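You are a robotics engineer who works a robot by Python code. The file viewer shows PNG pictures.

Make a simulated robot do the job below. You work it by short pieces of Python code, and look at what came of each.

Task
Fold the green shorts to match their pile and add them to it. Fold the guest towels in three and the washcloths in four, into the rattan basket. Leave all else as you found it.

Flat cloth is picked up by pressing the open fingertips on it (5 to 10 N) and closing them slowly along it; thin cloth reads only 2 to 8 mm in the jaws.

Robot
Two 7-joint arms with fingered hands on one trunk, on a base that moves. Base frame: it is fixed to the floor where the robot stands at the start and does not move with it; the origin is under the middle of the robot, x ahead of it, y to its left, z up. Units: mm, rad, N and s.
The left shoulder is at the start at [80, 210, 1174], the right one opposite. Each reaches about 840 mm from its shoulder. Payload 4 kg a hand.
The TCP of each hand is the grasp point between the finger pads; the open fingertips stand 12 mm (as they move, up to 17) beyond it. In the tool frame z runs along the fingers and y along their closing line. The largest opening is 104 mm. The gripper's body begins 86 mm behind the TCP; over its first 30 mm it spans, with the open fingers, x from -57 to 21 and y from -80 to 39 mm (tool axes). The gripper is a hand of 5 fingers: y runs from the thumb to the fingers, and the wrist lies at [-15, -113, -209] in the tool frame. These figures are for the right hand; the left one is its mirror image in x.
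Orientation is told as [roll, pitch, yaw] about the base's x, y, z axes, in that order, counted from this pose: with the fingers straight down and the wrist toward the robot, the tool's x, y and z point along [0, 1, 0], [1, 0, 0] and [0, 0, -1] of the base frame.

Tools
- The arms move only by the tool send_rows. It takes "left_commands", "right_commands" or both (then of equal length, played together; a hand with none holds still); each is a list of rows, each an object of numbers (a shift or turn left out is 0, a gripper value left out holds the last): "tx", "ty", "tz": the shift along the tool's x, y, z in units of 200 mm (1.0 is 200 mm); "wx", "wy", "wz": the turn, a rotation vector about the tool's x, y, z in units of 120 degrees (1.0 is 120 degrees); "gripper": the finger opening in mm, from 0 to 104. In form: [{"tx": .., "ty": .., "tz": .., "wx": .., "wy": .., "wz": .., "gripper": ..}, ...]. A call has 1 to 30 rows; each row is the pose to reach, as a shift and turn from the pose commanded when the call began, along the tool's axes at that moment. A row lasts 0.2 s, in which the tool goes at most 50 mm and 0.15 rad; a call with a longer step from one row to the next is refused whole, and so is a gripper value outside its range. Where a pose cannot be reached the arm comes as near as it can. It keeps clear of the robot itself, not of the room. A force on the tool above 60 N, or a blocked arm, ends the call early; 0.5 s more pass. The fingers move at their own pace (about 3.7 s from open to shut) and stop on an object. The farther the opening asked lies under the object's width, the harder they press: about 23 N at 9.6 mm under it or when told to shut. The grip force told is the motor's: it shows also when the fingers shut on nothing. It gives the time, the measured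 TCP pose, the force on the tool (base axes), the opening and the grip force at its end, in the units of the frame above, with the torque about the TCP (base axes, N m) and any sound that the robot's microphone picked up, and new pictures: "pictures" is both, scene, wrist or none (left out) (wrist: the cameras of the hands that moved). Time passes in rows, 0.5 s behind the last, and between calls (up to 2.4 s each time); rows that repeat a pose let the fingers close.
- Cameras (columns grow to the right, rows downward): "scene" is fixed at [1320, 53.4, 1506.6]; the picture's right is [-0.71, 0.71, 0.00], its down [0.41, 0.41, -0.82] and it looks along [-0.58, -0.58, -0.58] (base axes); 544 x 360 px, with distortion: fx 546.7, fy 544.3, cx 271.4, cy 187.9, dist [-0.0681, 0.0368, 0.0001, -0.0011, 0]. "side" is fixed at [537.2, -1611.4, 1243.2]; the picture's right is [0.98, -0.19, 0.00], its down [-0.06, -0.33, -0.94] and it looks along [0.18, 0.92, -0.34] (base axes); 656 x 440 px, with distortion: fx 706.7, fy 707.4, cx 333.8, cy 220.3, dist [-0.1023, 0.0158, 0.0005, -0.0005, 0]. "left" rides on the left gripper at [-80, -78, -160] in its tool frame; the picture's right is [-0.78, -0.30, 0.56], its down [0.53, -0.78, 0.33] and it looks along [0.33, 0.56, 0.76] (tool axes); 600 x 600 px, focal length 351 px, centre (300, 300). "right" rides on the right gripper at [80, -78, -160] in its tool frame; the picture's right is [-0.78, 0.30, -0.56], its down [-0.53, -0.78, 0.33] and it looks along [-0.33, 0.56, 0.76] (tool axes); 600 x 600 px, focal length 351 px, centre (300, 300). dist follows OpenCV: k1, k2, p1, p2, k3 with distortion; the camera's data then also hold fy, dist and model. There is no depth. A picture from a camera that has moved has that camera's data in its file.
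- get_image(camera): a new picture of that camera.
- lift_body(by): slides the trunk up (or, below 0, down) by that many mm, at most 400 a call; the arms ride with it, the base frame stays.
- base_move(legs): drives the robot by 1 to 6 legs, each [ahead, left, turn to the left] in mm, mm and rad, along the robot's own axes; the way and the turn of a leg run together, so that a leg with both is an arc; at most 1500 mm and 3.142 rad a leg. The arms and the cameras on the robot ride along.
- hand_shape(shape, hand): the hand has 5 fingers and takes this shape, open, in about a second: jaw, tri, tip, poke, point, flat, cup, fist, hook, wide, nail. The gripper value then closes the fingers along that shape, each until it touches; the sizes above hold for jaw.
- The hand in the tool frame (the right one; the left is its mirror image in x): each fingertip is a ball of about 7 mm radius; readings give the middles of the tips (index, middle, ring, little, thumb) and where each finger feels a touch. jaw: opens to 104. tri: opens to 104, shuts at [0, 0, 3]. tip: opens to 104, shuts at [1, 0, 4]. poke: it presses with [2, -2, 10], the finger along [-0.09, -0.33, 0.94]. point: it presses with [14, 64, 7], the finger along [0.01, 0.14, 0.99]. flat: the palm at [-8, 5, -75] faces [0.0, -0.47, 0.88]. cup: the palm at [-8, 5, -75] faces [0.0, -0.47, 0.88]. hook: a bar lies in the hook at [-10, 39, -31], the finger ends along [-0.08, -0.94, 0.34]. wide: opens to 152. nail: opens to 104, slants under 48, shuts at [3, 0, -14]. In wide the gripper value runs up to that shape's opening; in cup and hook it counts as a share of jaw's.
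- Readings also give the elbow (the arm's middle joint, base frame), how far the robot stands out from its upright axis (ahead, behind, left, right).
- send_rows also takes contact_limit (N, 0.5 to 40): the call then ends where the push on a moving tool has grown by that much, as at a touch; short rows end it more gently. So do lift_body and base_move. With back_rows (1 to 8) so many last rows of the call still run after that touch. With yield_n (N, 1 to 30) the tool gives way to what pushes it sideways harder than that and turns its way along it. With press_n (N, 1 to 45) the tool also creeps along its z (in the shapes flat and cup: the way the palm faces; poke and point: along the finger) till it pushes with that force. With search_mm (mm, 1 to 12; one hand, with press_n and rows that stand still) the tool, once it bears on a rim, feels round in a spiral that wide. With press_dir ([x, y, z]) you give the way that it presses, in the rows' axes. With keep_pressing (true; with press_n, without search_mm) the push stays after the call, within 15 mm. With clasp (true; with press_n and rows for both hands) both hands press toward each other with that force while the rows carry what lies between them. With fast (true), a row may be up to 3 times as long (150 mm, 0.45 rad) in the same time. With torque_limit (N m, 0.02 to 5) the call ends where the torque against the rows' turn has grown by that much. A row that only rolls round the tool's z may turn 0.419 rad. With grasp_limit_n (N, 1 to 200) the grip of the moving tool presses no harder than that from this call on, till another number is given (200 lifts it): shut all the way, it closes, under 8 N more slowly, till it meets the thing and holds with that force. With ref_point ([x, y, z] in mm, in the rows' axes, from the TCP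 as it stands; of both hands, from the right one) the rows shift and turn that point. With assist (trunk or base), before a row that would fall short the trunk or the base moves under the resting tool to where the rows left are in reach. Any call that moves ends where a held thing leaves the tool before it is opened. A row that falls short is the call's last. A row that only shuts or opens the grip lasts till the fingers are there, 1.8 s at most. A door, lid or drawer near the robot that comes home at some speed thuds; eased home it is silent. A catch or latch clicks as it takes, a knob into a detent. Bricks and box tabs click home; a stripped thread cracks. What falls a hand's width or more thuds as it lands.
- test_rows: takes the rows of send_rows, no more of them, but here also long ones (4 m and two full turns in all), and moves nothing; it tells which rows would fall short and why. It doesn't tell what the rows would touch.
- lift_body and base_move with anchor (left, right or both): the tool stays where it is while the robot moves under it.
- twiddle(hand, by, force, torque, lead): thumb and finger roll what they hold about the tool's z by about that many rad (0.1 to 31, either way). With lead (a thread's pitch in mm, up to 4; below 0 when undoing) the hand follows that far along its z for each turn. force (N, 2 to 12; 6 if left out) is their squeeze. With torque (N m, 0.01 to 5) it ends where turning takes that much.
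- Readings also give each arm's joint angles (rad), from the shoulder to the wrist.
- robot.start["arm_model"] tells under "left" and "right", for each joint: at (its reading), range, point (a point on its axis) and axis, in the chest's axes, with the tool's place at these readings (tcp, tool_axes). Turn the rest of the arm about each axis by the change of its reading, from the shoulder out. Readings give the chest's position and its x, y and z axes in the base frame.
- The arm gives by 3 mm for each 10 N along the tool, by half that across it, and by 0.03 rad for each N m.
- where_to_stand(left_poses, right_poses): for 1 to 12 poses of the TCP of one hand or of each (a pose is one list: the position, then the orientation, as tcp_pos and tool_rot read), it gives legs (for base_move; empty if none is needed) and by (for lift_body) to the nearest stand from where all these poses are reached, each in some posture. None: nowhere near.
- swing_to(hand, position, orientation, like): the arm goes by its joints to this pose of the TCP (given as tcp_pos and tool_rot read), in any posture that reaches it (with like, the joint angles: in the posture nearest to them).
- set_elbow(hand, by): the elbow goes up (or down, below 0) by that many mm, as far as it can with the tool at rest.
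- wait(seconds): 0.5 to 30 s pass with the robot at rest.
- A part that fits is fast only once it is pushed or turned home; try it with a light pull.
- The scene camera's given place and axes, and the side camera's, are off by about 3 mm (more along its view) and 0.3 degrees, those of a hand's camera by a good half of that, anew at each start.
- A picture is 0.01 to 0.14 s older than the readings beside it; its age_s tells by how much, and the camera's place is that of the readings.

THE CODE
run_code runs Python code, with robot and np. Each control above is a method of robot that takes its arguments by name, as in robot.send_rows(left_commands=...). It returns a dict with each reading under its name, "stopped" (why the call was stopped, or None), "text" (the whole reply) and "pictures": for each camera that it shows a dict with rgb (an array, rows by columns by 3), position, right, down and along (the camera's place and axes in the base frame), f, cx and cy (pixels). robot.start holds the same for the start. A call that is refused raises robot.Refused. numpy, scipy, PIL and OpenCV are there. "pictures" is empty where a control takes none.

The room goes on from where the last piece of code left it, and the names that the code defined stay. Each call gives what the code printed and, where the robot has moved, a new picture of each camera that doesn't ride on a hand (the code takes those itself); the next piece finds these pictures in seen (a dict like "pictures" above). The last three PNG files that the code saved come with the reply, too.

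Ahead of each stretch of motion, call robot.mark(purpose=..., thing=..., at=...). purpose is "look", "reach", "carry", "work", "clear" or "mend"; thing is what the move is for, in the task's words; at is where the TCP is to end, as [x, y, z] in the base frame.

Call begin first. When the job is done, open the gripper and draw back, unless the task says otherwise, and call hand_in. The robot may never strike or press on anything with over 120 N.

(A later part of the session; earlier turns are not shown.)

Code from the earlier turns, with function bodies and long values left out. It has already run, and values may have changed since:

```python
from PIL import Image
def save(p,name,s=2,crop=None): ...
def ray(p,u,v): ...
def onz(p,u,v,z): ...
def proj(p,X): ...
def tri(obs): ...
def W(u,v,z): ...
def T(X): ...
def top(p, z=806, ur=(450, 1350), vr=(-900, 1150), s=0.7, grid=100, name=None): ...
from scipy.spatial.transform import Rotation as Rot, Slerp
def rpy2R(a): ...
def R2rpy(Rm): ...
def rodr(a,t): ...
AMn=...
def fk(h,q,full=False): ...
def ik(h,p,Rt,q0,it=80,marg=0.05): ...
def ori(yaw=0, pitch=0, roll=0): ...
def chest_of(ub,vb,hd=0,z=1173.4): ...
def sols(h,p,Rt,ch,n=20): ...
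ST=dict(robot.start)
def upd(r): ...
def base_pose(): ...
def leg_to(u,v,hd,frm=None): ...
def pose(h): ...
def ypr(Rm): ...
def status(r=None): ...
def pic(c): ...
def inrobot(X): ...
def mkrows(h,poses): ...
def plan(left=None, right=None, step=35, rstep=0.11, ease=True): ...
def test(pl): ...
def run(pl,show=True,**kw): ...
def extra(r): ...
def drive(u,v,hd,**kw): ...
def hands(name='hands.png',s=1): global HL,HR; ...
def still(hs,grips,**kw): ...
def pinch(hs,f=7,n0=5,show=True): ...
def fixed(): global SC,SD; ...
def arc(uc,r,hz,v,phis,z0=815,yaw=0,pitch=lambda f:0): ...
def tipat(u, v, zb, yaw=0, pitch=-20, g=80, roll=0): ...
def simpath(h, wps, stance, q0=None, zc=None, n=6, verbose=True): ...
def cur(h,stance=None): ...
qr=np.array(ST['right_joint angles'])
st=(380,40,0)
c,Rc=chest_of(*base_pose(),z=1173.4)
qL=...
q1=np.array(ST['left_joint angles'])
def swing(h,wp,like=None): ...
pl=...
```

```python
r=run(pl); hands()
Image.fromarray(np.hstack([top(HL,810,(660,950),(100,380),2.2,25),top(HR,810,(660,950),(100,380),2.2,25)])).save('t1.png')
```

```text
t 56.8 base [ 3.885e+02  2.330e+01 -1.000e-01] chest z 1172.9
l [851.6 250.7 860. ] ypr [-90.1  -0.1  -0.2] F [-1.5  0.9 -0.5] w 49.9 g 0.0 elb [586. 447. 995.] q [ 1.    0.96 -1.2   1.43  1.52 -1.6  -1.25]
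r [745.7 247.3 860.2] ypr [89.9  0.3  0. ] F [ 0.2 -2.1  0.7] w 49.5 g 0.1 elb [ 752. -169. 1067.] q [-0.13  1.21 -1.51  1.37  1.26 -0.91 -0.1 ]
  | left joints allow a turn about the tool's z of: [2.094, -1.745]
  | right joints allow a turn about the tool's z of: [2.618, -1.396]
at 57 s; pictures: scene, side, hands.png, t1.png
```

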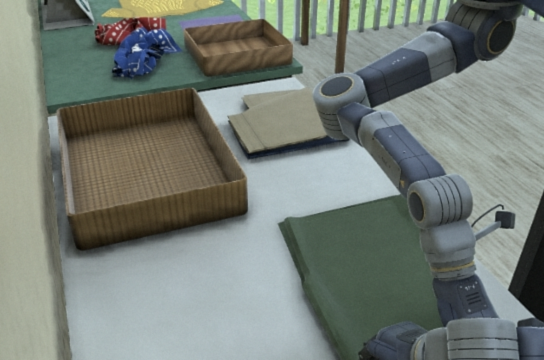

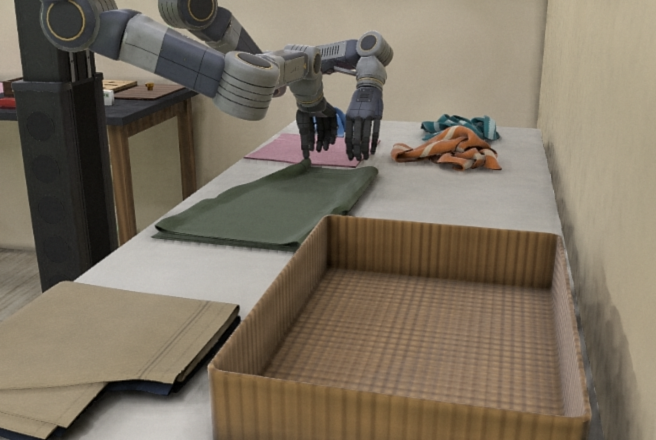

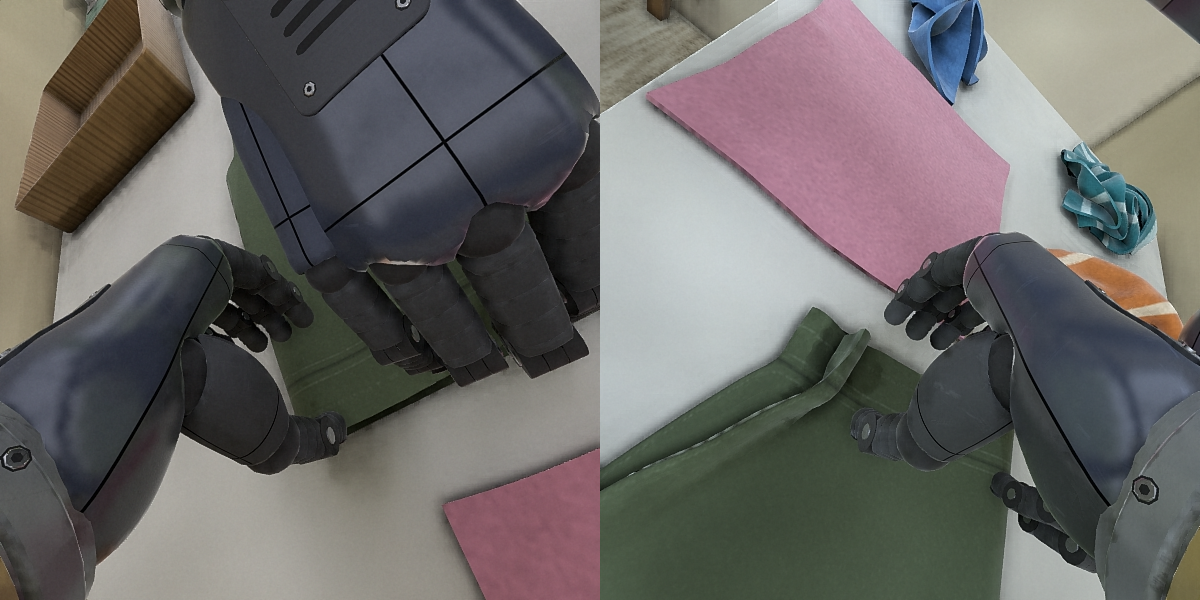

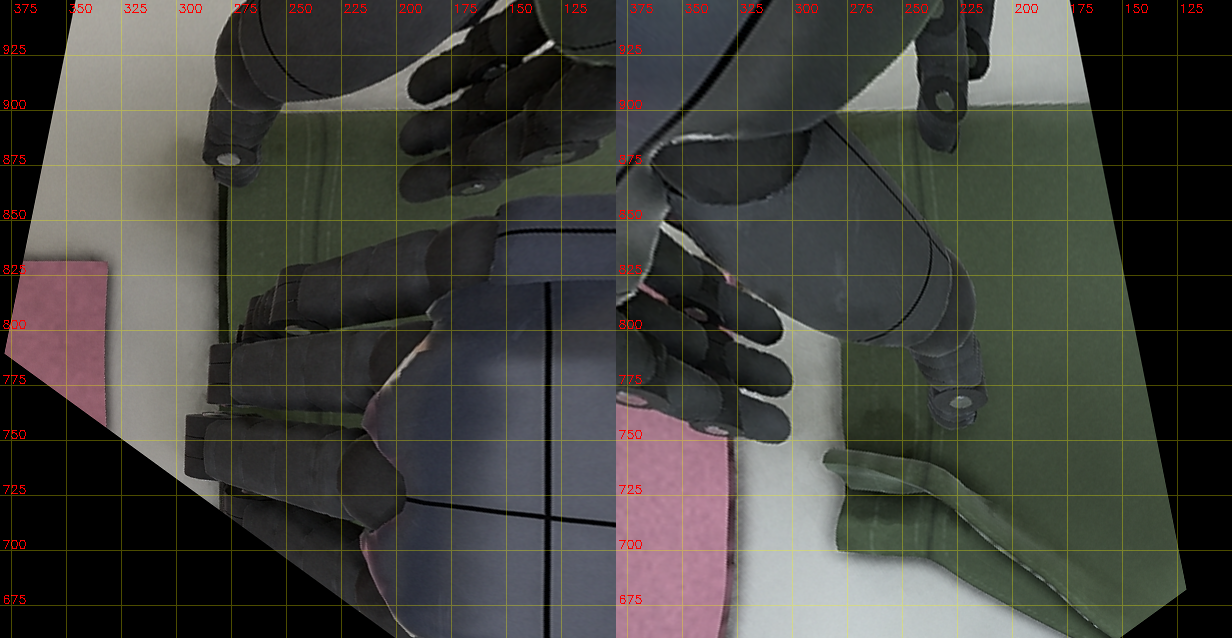

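```python
run(plan(left=[(851,247,820,-90,0,0)],right=[(748,246,820,90,0,0)],step=25),show=False)
pinch(['left','right'],f=8)
hands()
```

```text
pressed [([851.0, 246.7, 814.9], 6.0), ([748.2, 246.0, 815.1], 8.4)] None
t 63.0 base [ 3.886e+02  2.320e+01 -1.000e-01] chest z 1174.1
l [850.4 245.7 815.3] ypr [-90.2   0.2   0.1] F [-1.8 -0.8  9.2] w 11.7 g 23.6 elb [577. 436. 979.] q [ 1.    0.88 -1.26  1.37  1.47 -1.53 -1.34]
r [748.8 245.6 814. ] ypr [89.9 -0.2 -0.3] F [ 0.9 -2.4  9. ] w 11.7 g 23.1 elb [ 743. -167. 1046.] q [-0.14  1.13 -1.55  1.29  1.23 -0.83 -0.16]
  | left_mean force: [-0.81, -0.54, 8.04]
  | right_mean force: [-0.3, -1.72, 7.76]
  | left joints allow a turn about the tool's z of: [2.094, -1.745]
  | right joints allow a turn about the tool's z of: [2.443, -1.396]
at 63 s; pictures: scene, side, hands.png
```

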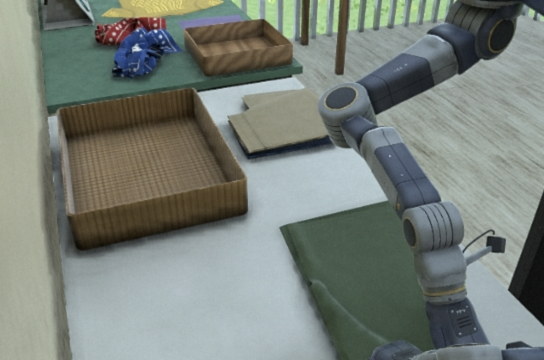

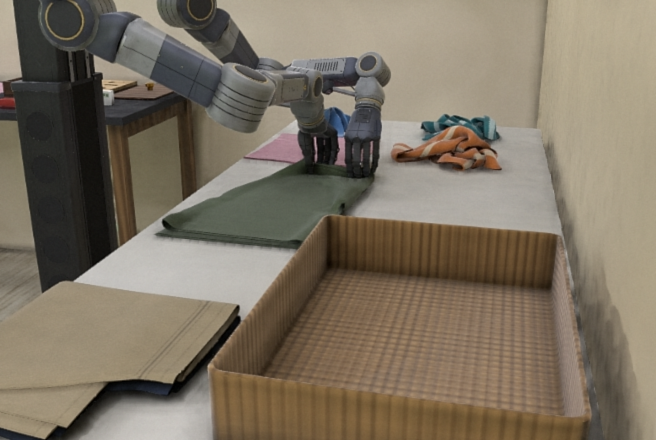

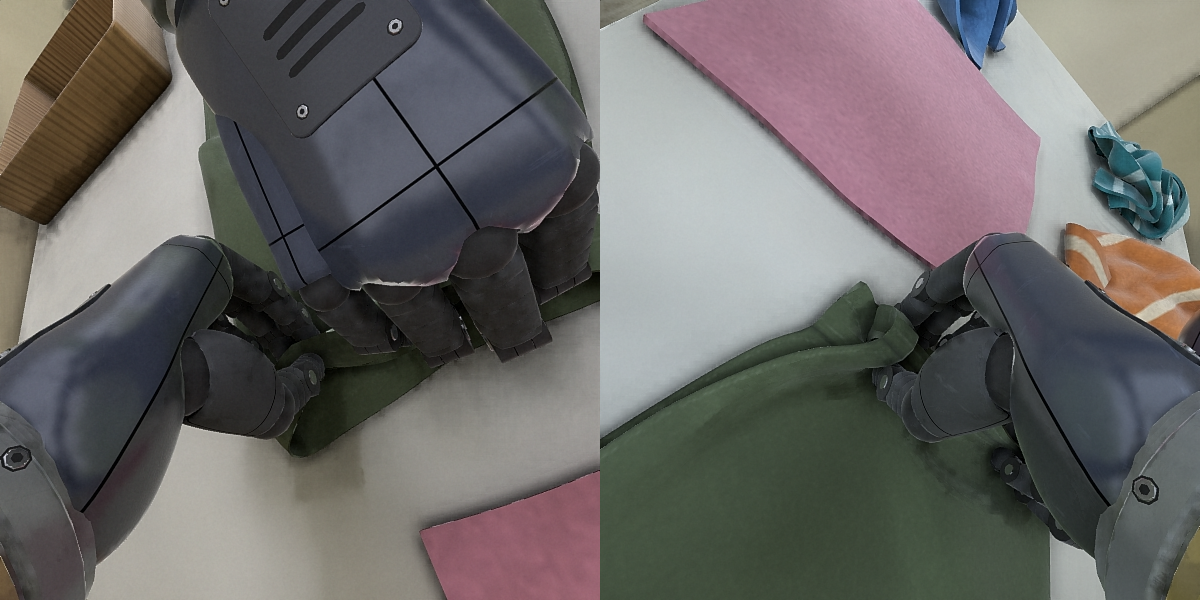

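```python
robot.mark(purpose='work',thing='green shorts (fold waist over legs)',at=list(W(850,-195,835)))
r=run(plan(left=[(851,236,865,-90,0,0)],right=[(748,236,865,90,0,0)],step=20)); hands()
fixed();save(SD,'a.png',6,(220,120,420,240))
```

```text
t 64.4 base [ 3.885e+02  2.330e+01 -1.000e-01] chest z 1174.0
l [851.6 236.6 861.3] ypr [-90.1  -0.1   0. ] F [-1.6  0.   0.1] w 8.6 g 23.1 elb [590. 442. 993.] q [ 0.97  0.95 -1.2   1.46  1.5  -1.59 -1.22]
r [748.  235.6 861.3] ypr [89.9 -0.   0.2] F [ 1.3 -0.7 -0.4] w 8.2 g 23.1 elb [ 751. -180. 1062.] q [-0.09  1.19 -1.49  1.4   1.26 -0.93 -0.12]
  | left joints allow a turn about the tool's z of: [2.094, -1.745]
  | right joints allow a turn about the tool's z of: [2.618, -1.396]
at 64 s; pictures: scene, side, hands.png, a.png
```

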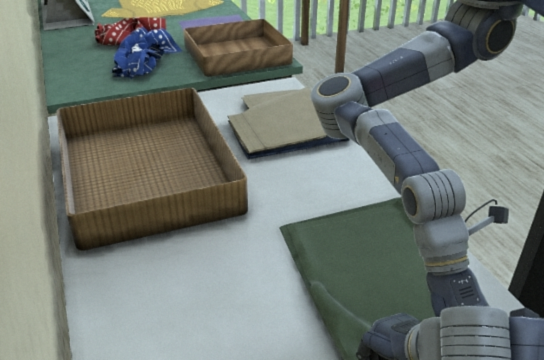

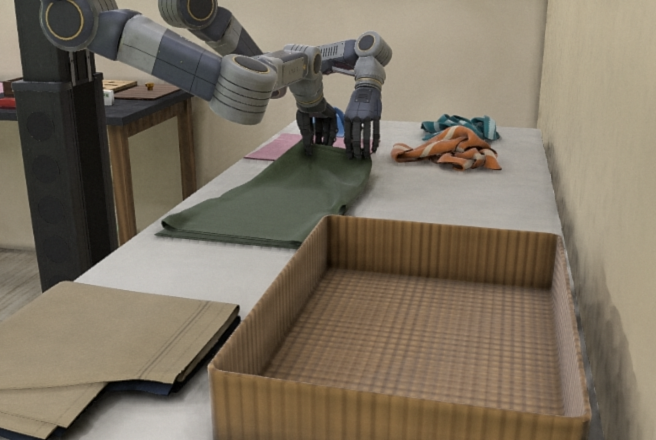

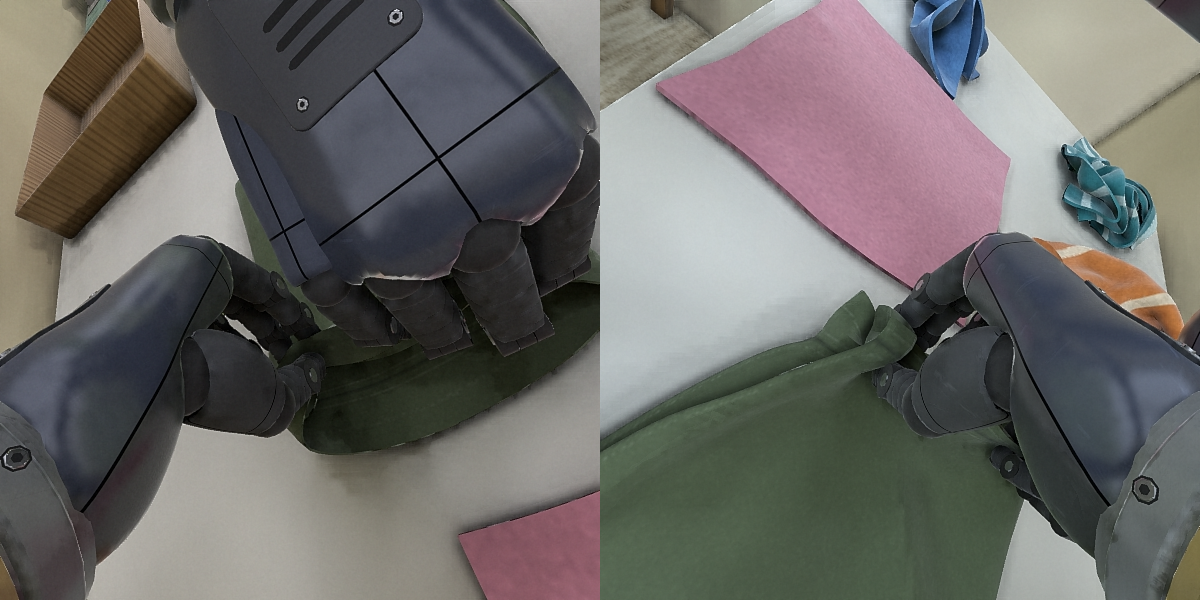

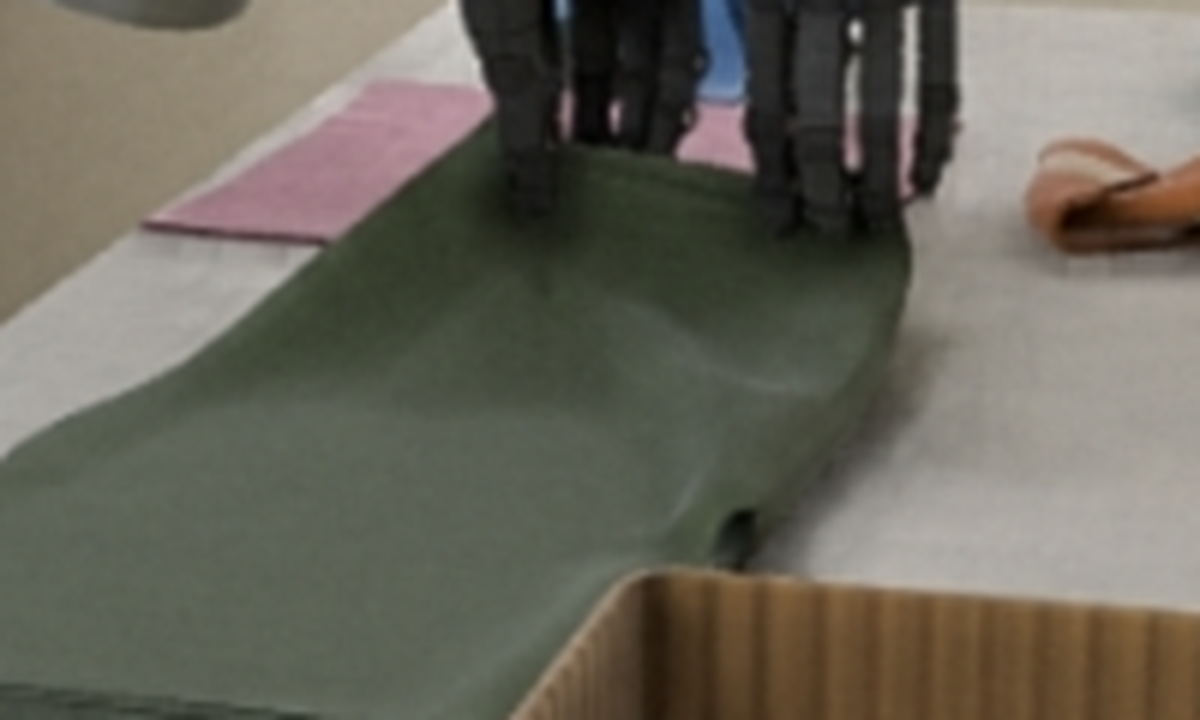

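```python
vz=[(195,915),(120,970),(25,992),(-70,972),(-145,915)]; pt=[0,0,4,8,12]
pl=plan(left=[(851,v,z,-90,-p,0) for (v,z),p in zip(vz,pt)],right=[(748,v,z,90,p,0) for (v,z),p in zip(vz,pt)],step=28)
t=test(pl)
if 'every row is in reach' in t['text']:
    r=run(pl); hands()
    fixed();save(SD,'a.png',5,(140,100,400,280))
```

```text
18 rows: every row is in reach
left fingertips at the last pose, as now bent (base frame): [[701.0, -499.0, 906.0], [718.0, -504.0, 907.0], [734.0, -508.0, 911.0], [747.0, -518.0, 923.0], [711.0, -488.0, 914.0]]
right fingertips at the last pose, as now bent (base frame): [[621.0, -431.0, 914.0], [635.0, -438.0, 914.0], [649.0, -450.0, 917.0], [662.0, -457.0, 929.0], [618.0, -449.0, 913.0]]
t 69.2 base [ 3.885e+02  2.330e+01 -1.000e-01] chest z 1173.1
l [ 852.8 -145.   912.9] ypr [-89.7 -12.4   0. ] F [-4.1  1.8 -0.5] w 2.7 g 22.7 elb [ 759.  200. 1094.] q [-0.18  1.33 -1.25  1.03  1.37 -1.32 -0.43]
r [ 750.  -143.9  914.8] ypr [90.3 11.7  0.2] F [1.3 0.1 0.4] w 6.6 g 23.0 elb [ 512. -430. 1002.] q [ 1.33  0.97 -1.43  1.88  1.78 -1.46 -1.07]
  | left joints allow a turn about the tool's z of: [0.873, -1.571]
  | right joints allow a turn about the tool's z of: [2.094, -1.396]
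at 69 s; pictures: scene, side, hands.png, a.png
```

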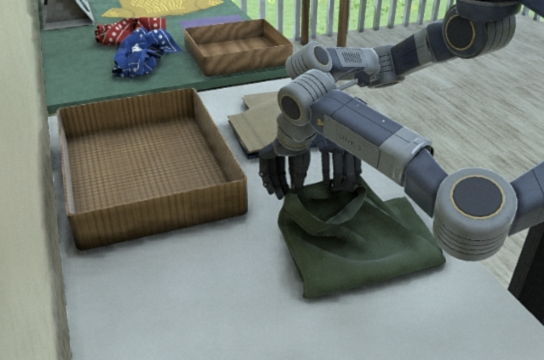

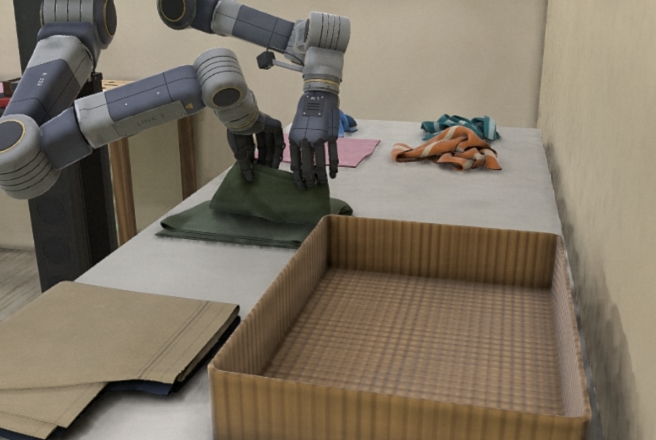

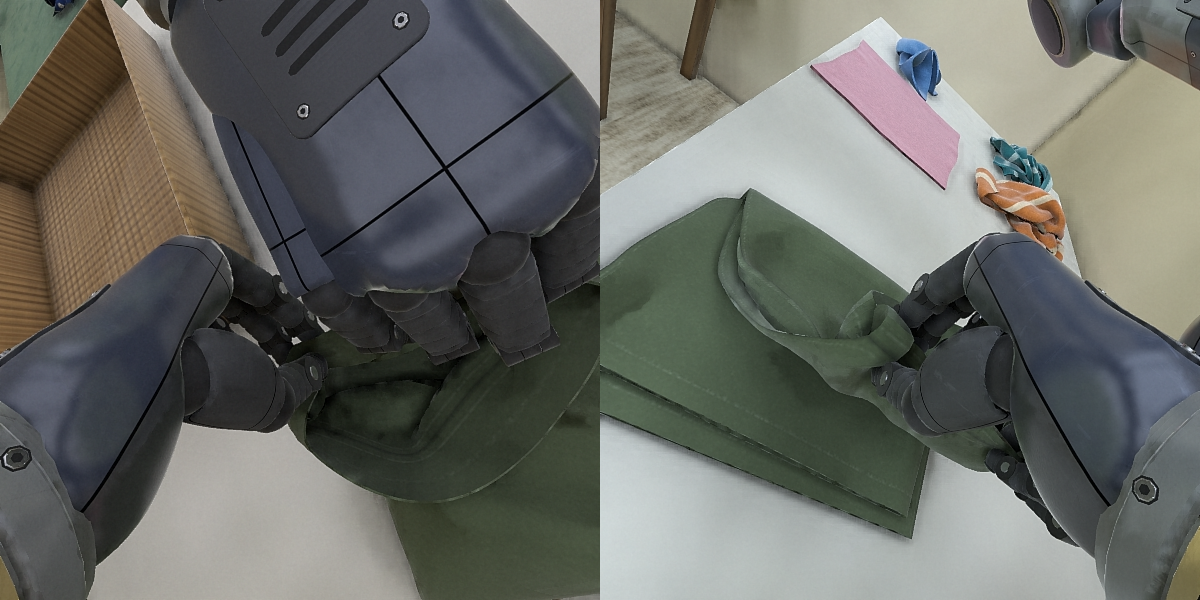

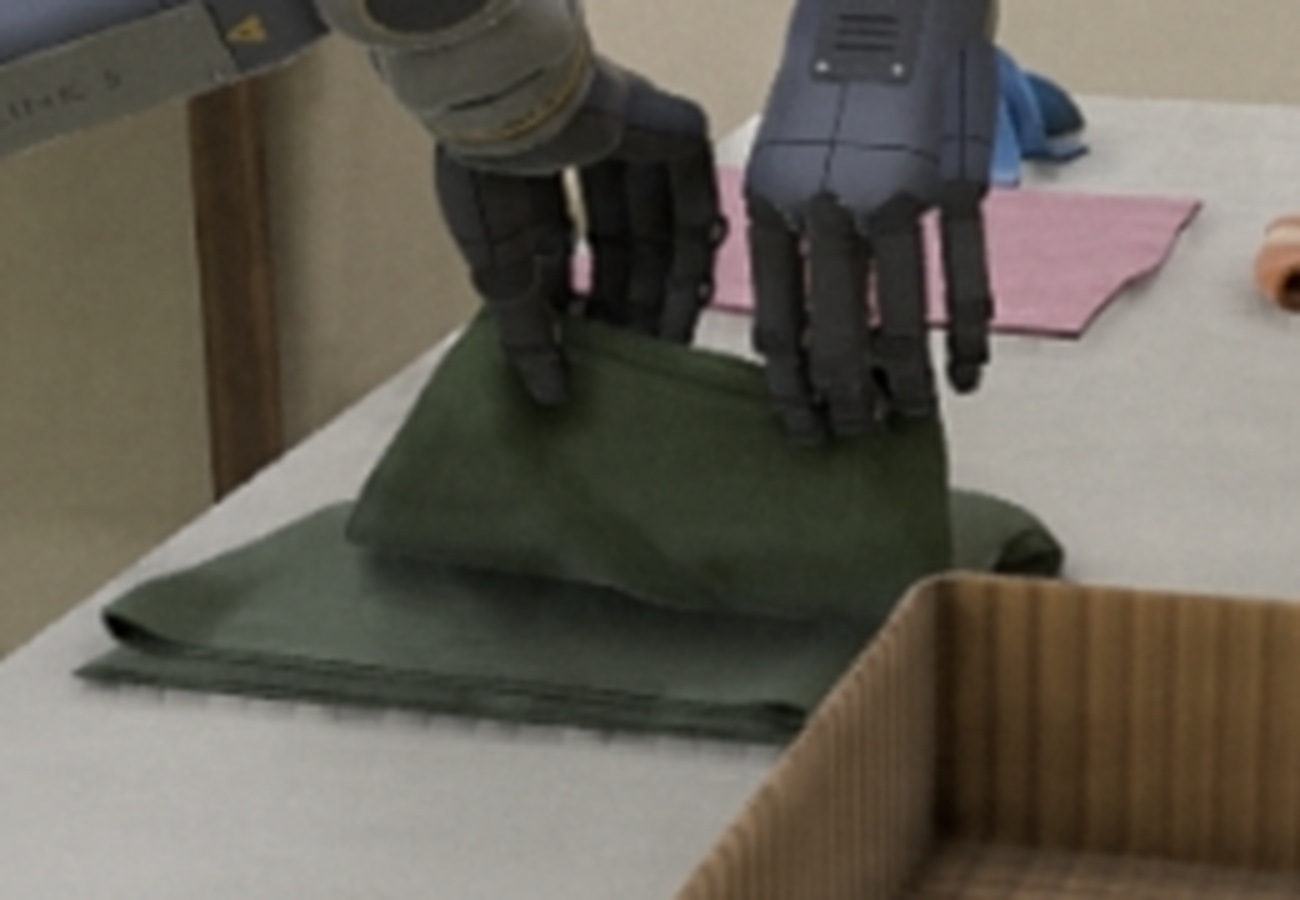

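```python
save(SC,'a.png',6,(250,140,470,310))
Image.fromarray(np.hstack([top(SC,812,(560,950),(-280,120),1.6,50),top(HR,812,(560,950),(-280,120),1.6,50)])).save('t1.png')
print(ST['left_fingertips'],ST['right_fingertips'])
```

```text
[[-7.8, 14.0, 5.5], [11.5, 8.7, 3.8], [27.7, 4.8, -0.4], [42.8, 6.1, -12.3], [-2.6, -1.4, 0.5]] [[5.2, 12.6, 3.8], [-11.4, 12.2, 4.7], [-27.0, 7.8, 1.6], [-42.5, 8.3, -12.0], [0.3, -5.3, 1.1]]
at 69 s; pictures: a.png, t1.png
```

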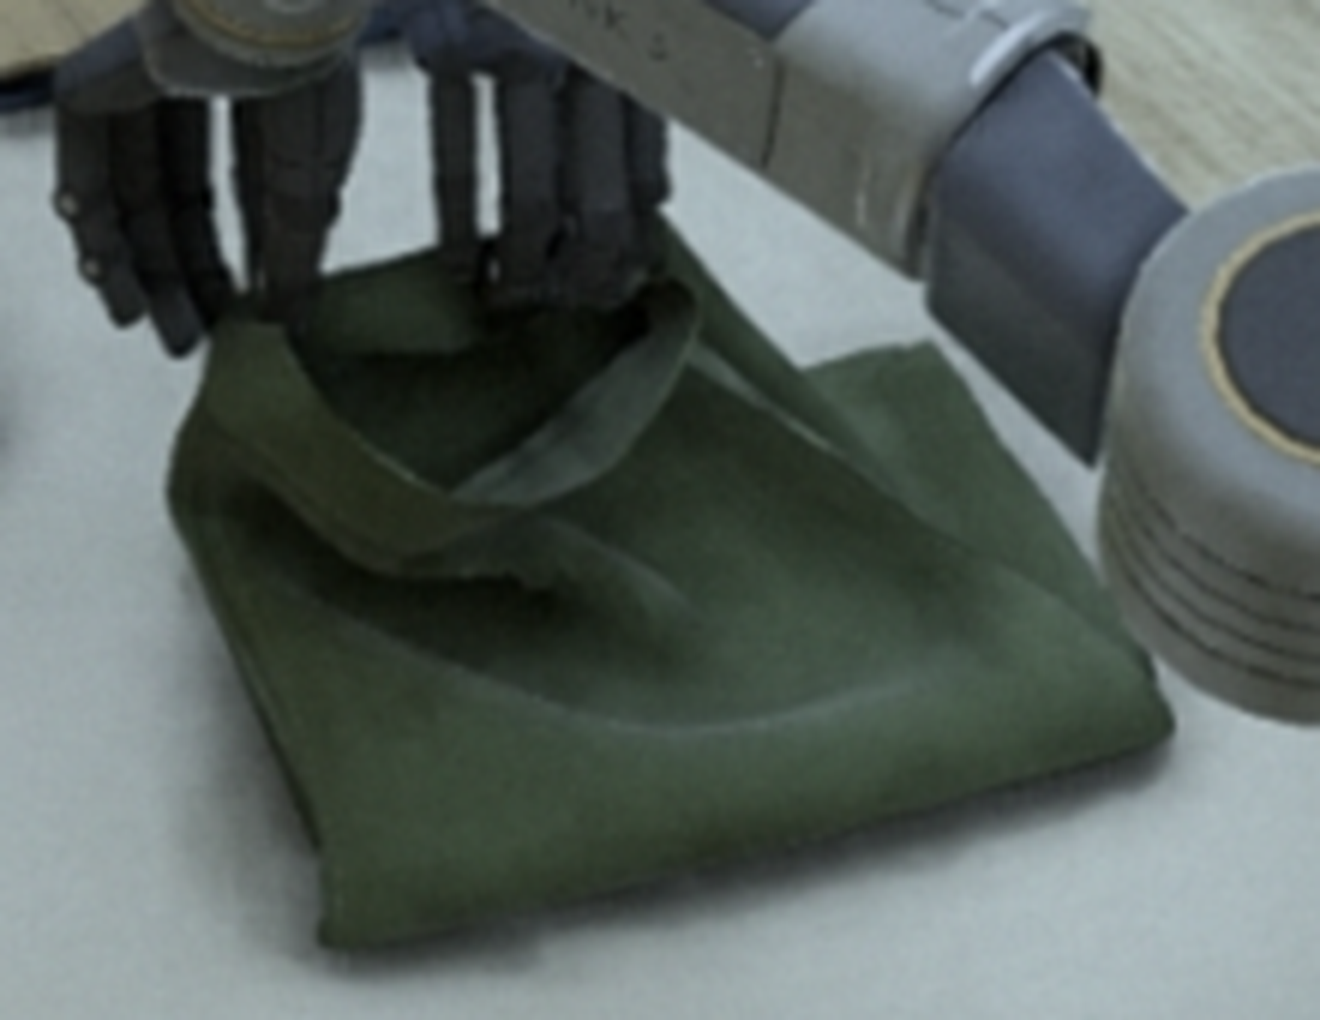

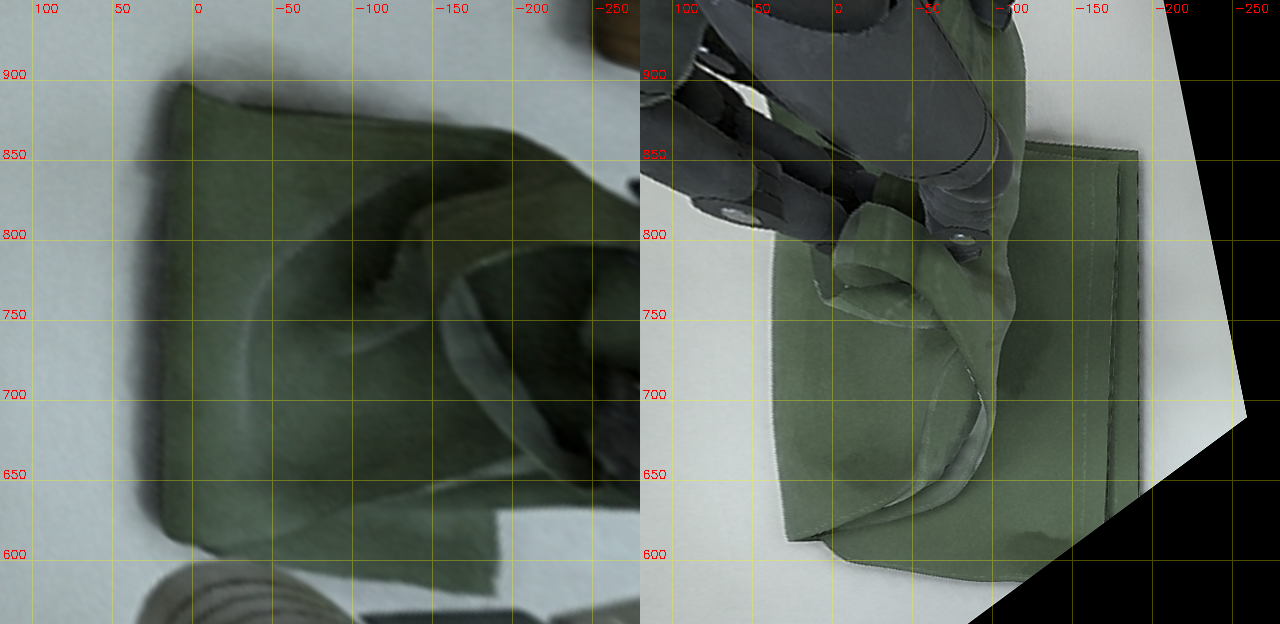

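```python
r=run(plan(left=[(847,-182,870,-90,-10,0),(845,-202,830,-90,-6,0)],right=[(742,-182,870,90,10,0),(738,-202,830,90,6,0)],step=20),contact_limit=12)
robot.mark(purpose='clear',thing='green shorts',at=list(W(840,-150,930)))
still(['left','right'],[12,20,28,34])
r=run(plan(left=[(843,-202,860,-90,-4,0,40),(840,-170,930,-90,0,0,45)],right=[(736,-203,860,90,4,0,40),(700,-230,930,90,0,0,45)],step=25)); hands()
fixed();save(SC,'a.png',6,(240,140,470,310))
```

```text
t 73.9 base [ 3.885e+02  2.330e+01 -1.000e-01] chest z 1173.4
l [ 843.5 -202.9  830.3] ypr [-90.3  -6.   -0.1] F [-5.   1.8 -1.1] w 2.7 g 23.1 elb [ 738.  166. 1054.] q [-0.32  1.18 -1.26  0.84  1.35 -1.05 -0.55]
r [ 738.6 -201.5  830.4] ypr [90.1  6.4 -0.4] F [3.1 0.4 0.9] w 6.6 g 22.7 elb [ 465. -420.  984.] q [ 1.52  0.88 -1.61  1.78  1.62 -1.48 -1.34]
  | left joints allow a turn about the tool's z of: [0.524, -1.745]
  | right joints allow a turn about the tool's z of: [3.491, -1.396]
t 78.0 base [ 3.885e+02  2.330e+01 -1.000e-01] chest z 1173.5
l [ 839.6 -169.4  930.3] ypr [-90.1   0.2  -0.1] F [-1.7  0.2  0.1] w 45.6 g 0.0 elb [ 753.  221. 1072.] q [-0.11  1.25 -1.19  1.17  1.38 -1.18 -0.44]
r [ 699.8 -229.9  929.6] ypr [89.9  0.1 -0. ] F [ 0.1 -0.5  0. ] w 43.7 g 0.1 elb [ 454. -450. 1031.] q [ 1.57  1.09 -1.39  2.01  1.79 -1.66 -1.1 ]
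  | left joints allow a turn about the tool's z of: [1.047, -2.793]
  | right joints allow a turn about the tool's z of: [1.222, -2.793]
at 78 s; pictures: scene, side, hands.png, a.png
```

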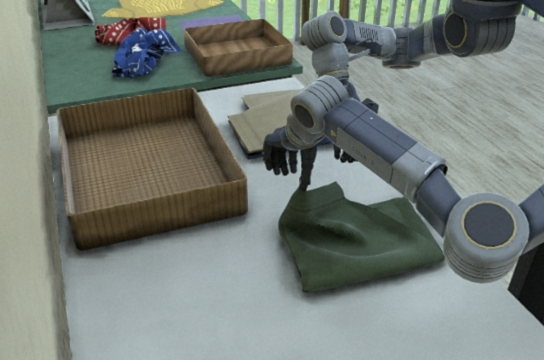

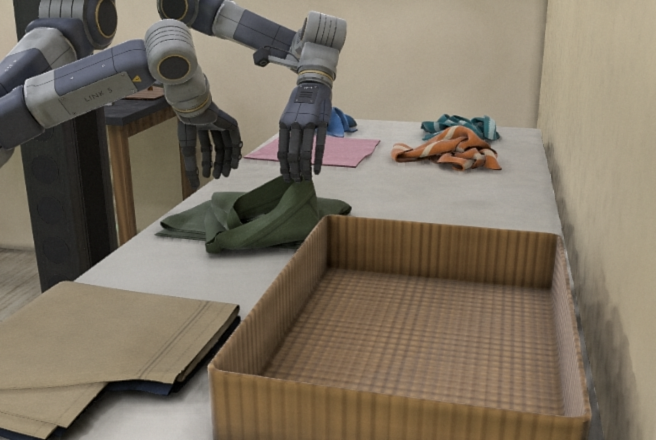

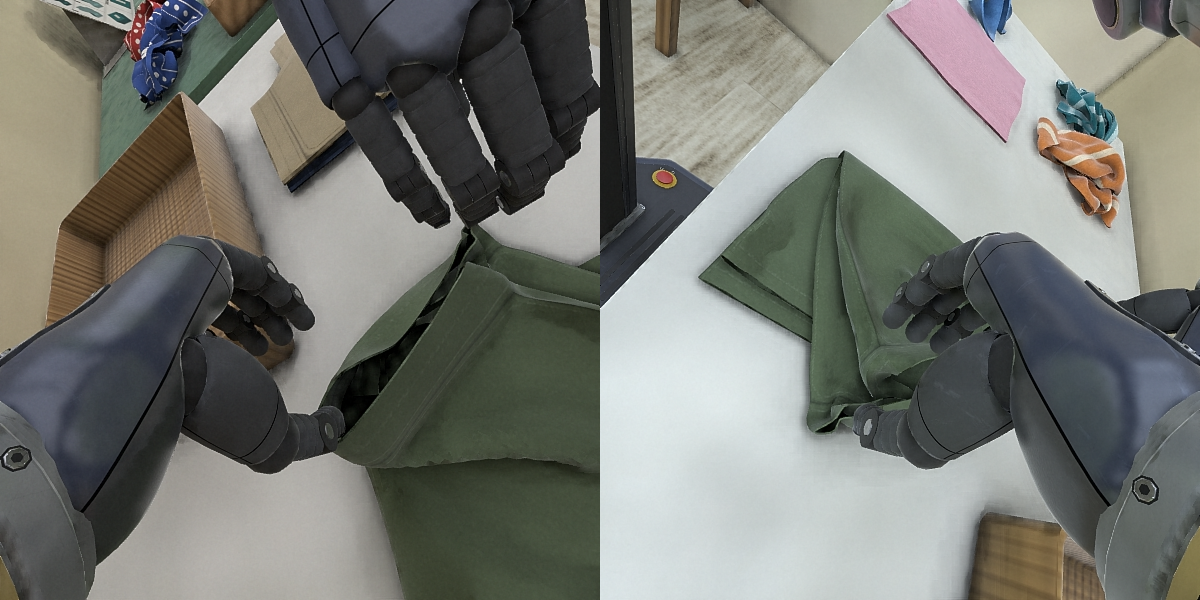

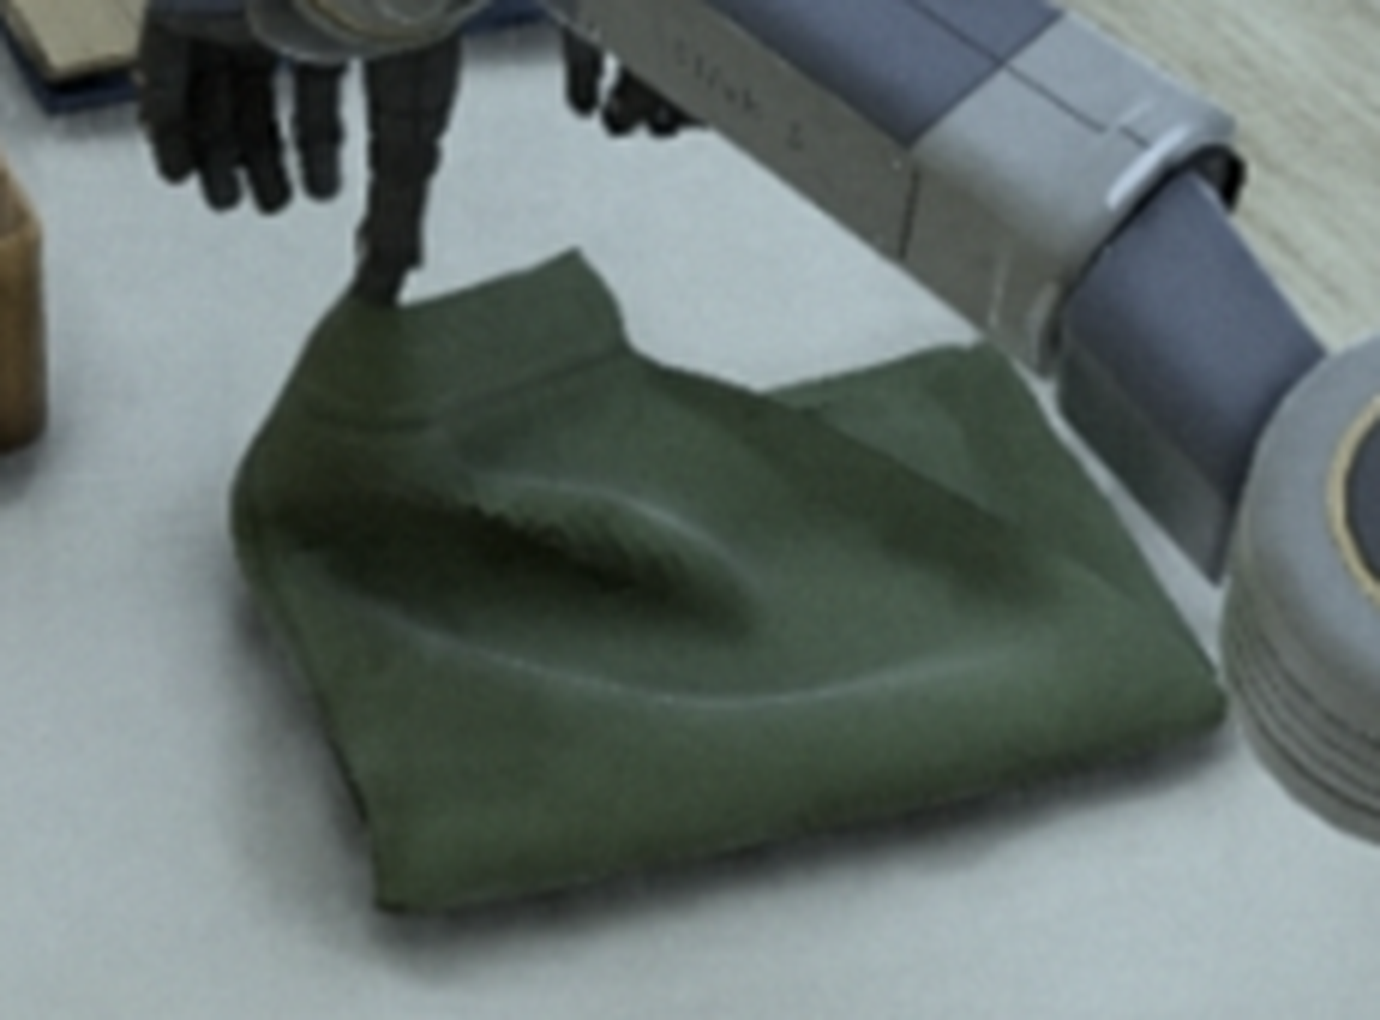

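```python
save(HL,'a.png',3.5,(240,200,600,520)); save(SD,'b.png',6,(150,150,370,270))
```

```text
at 78 s; pictures: a.png, b.png
```

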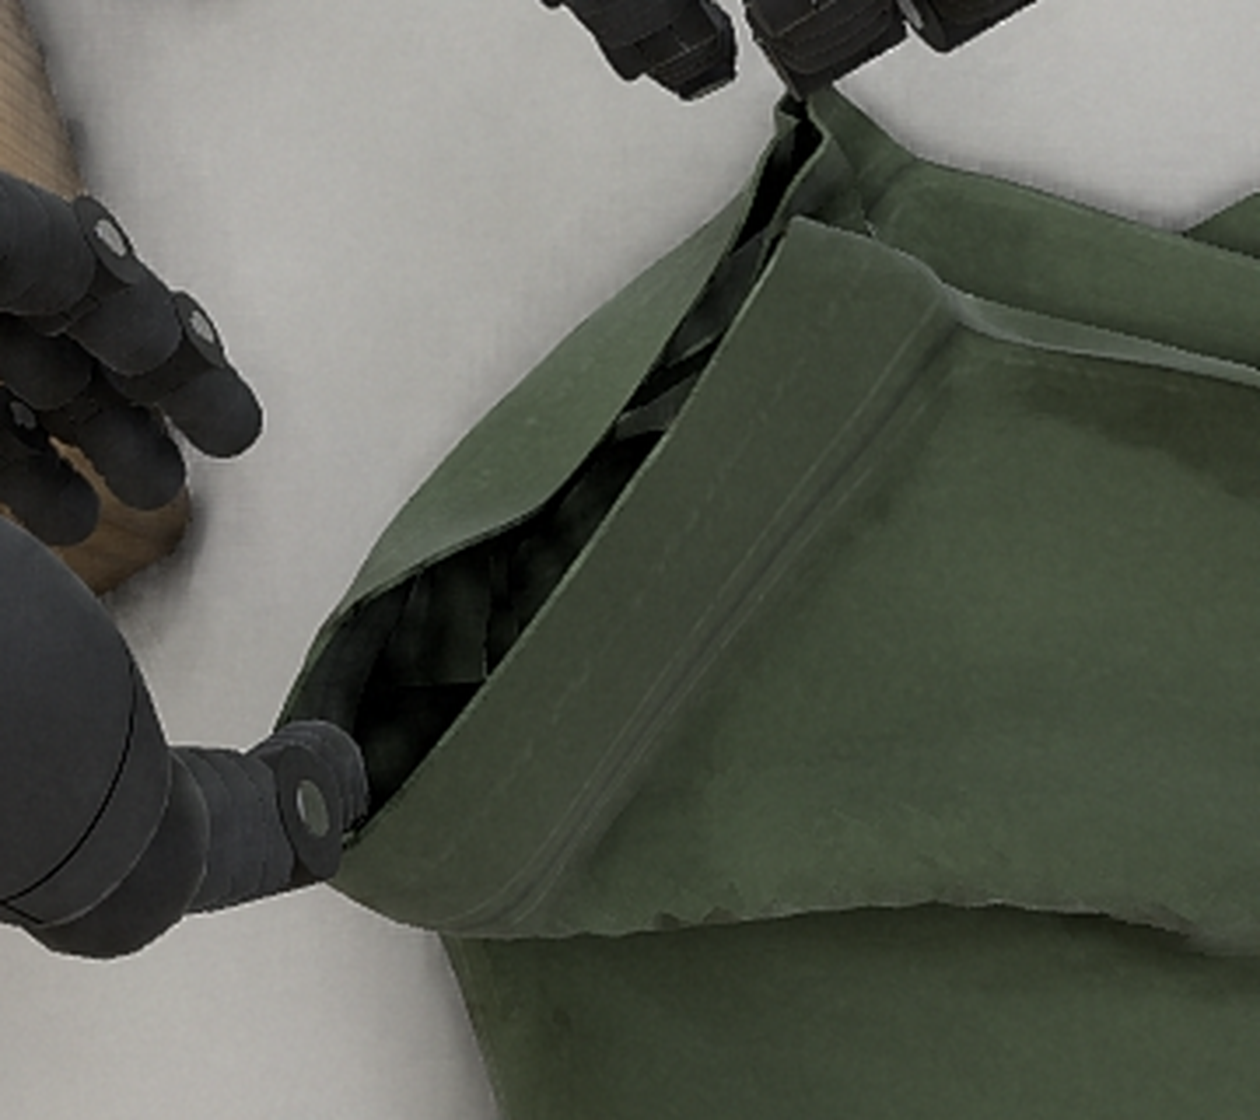

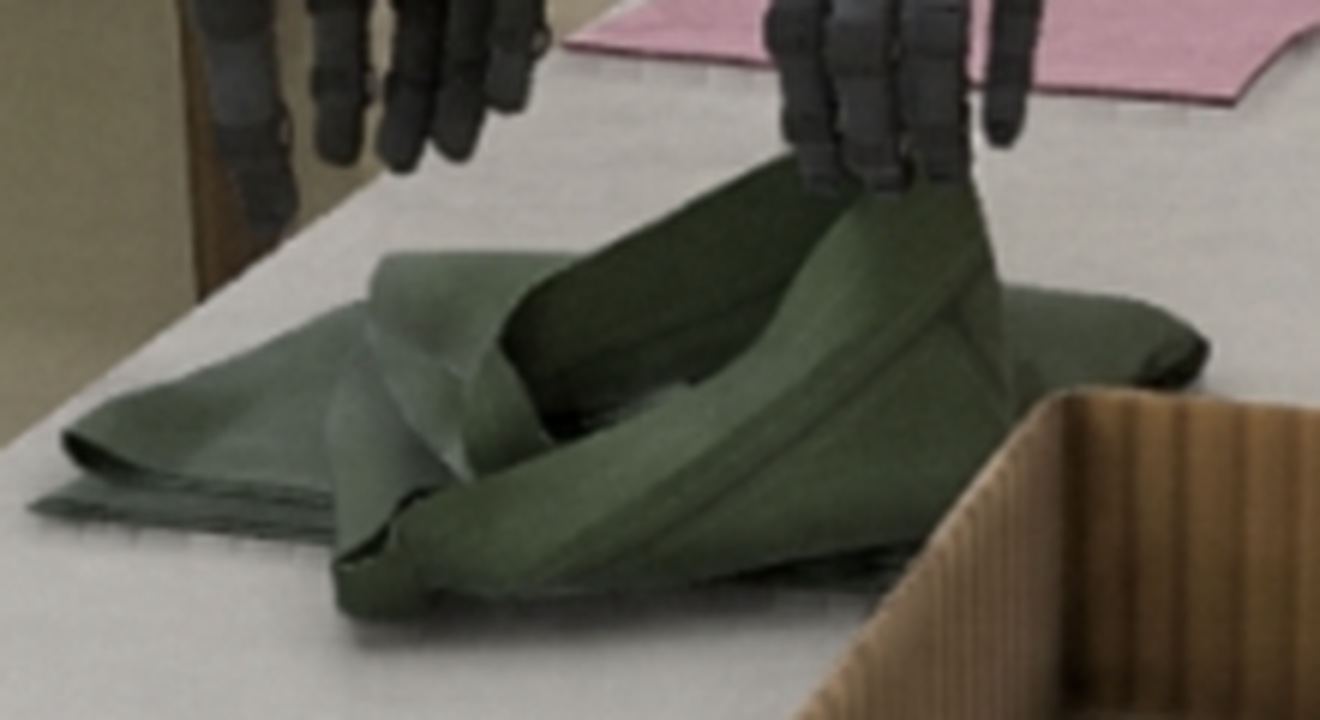

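```python
robot.mark(purpose='mend',thing='green shorts (waistband caught on thumb)',at=list(W(832,-315,870)))
pl=plan(left=[(838,-225,895,-90,0,0,45),(836,-270,850,-90,0,0,45),(832,-305,842,-90,0,0,45)],right=[(670,-235,935,80,0,0),(640,-240,940,70,0,0),(620,-240,940,60,0,0)],step=20)
t=test(pl)
if 'every row is in reach' in t['text']:
    r=run(pl); hands()
    fixed();save(SD,'b.png',6,(150,150,370,290))
```

```text
10 rows: right hand would fall short: row 8, 9, 10 (row 8: joint 1, 6 at its end (1 is at the shoulder); short by 7.0 mm and 0.035 rad; another posture of the arm reaches the last pose; with assist the robot looks for a place from which the rows are in reach)
left fingertips at the last pose, as now bent (base frame): [[610.0, -651.0, 837.0], [626.0, -657.0, 838.0], [641.0, -665.0, 842.0], [653.0, -673.0, 854.0], [640.0, -599.0, 838.0]]
right fingertips at the last pose, as now bent (base frame): [[482.0, -456.0, 936.0], [493.0, -469.0, 936.0], [502.0, -483.0, 940.0], [513.0, -494.0, 952.0], [436.0, -495.0, 937.0]]
at 78 s; pictures: scene, side
```

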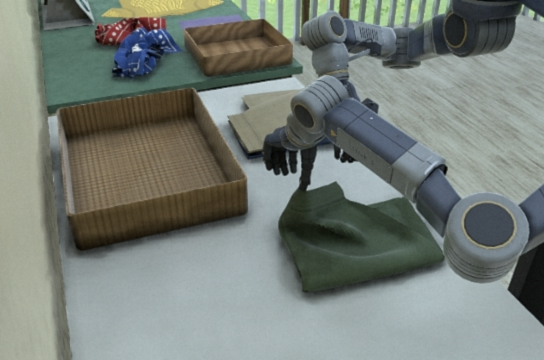

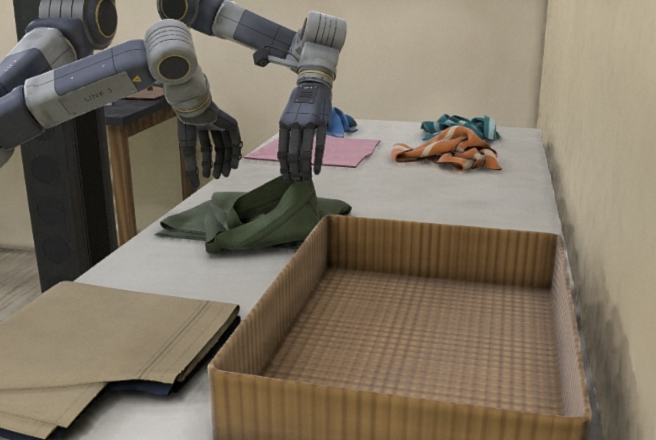

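```python
def go(pl,**kw):
    n=len(next(iter(pl.values()))); idx=list(range(n)) if n<=30 else list(np.round(np.linspace(0,n-1,30)).astype(int))
    t=robot.test_rows(**{h+'_commands':mkrows(h,[ps[i] for i in idx]) for h,ps in pl.items()})
    if 'every row is in reach' not in t['text']:
        print('NOT RUN',n,'rows:',t['text'].split('\n')[0]); return None
    return run(pl,**kw)
pl=plan(left=[(838,-225,895,-90,0,0,45),(836,-270,850,-90,0,0,45),(832,-305,842,-90,0,0,45)],right=[(675,-228,925,90,0,0),(655,-225,915,90,0,0),(645,-222,910,90,0,0)],step=20)
if go(pl):
    hands(); fixed();save(SD,'b.png',6,(150,150,370,290))
```

```text
t 80.6 base [ 3.885e+02  2.330e+01 -1.000e-01] chest z 1172.5
l [ 833.1 -305.2  841.1] ypr [-89.7   0.1   0.1] F [-2.3  0.9 -1.5] w 45.6 g 0.1 elb [ 708.   77. 1073.] q [-0.65  1.26 -1.12  0.43  1.43 -0.92 -0.68]
r [ 644.8 -221.7  909.9] ypr [90.  -0.   0.1] F [ 0.8 -0.3  0.9] w 43.7 g 0.1 elb [ 393. -430. 1014.] q [ 1.81  1.02 -1.53  2.18  1.74 -1.67 -1.15]
  | left joints allow a turn about the tool's z of: [0.175, -1.222]
  | right joints allow a turn about the tool's z of: [0.175, -3.142]
at 81 s; pictures: scene, side, hands.png, b.png
```

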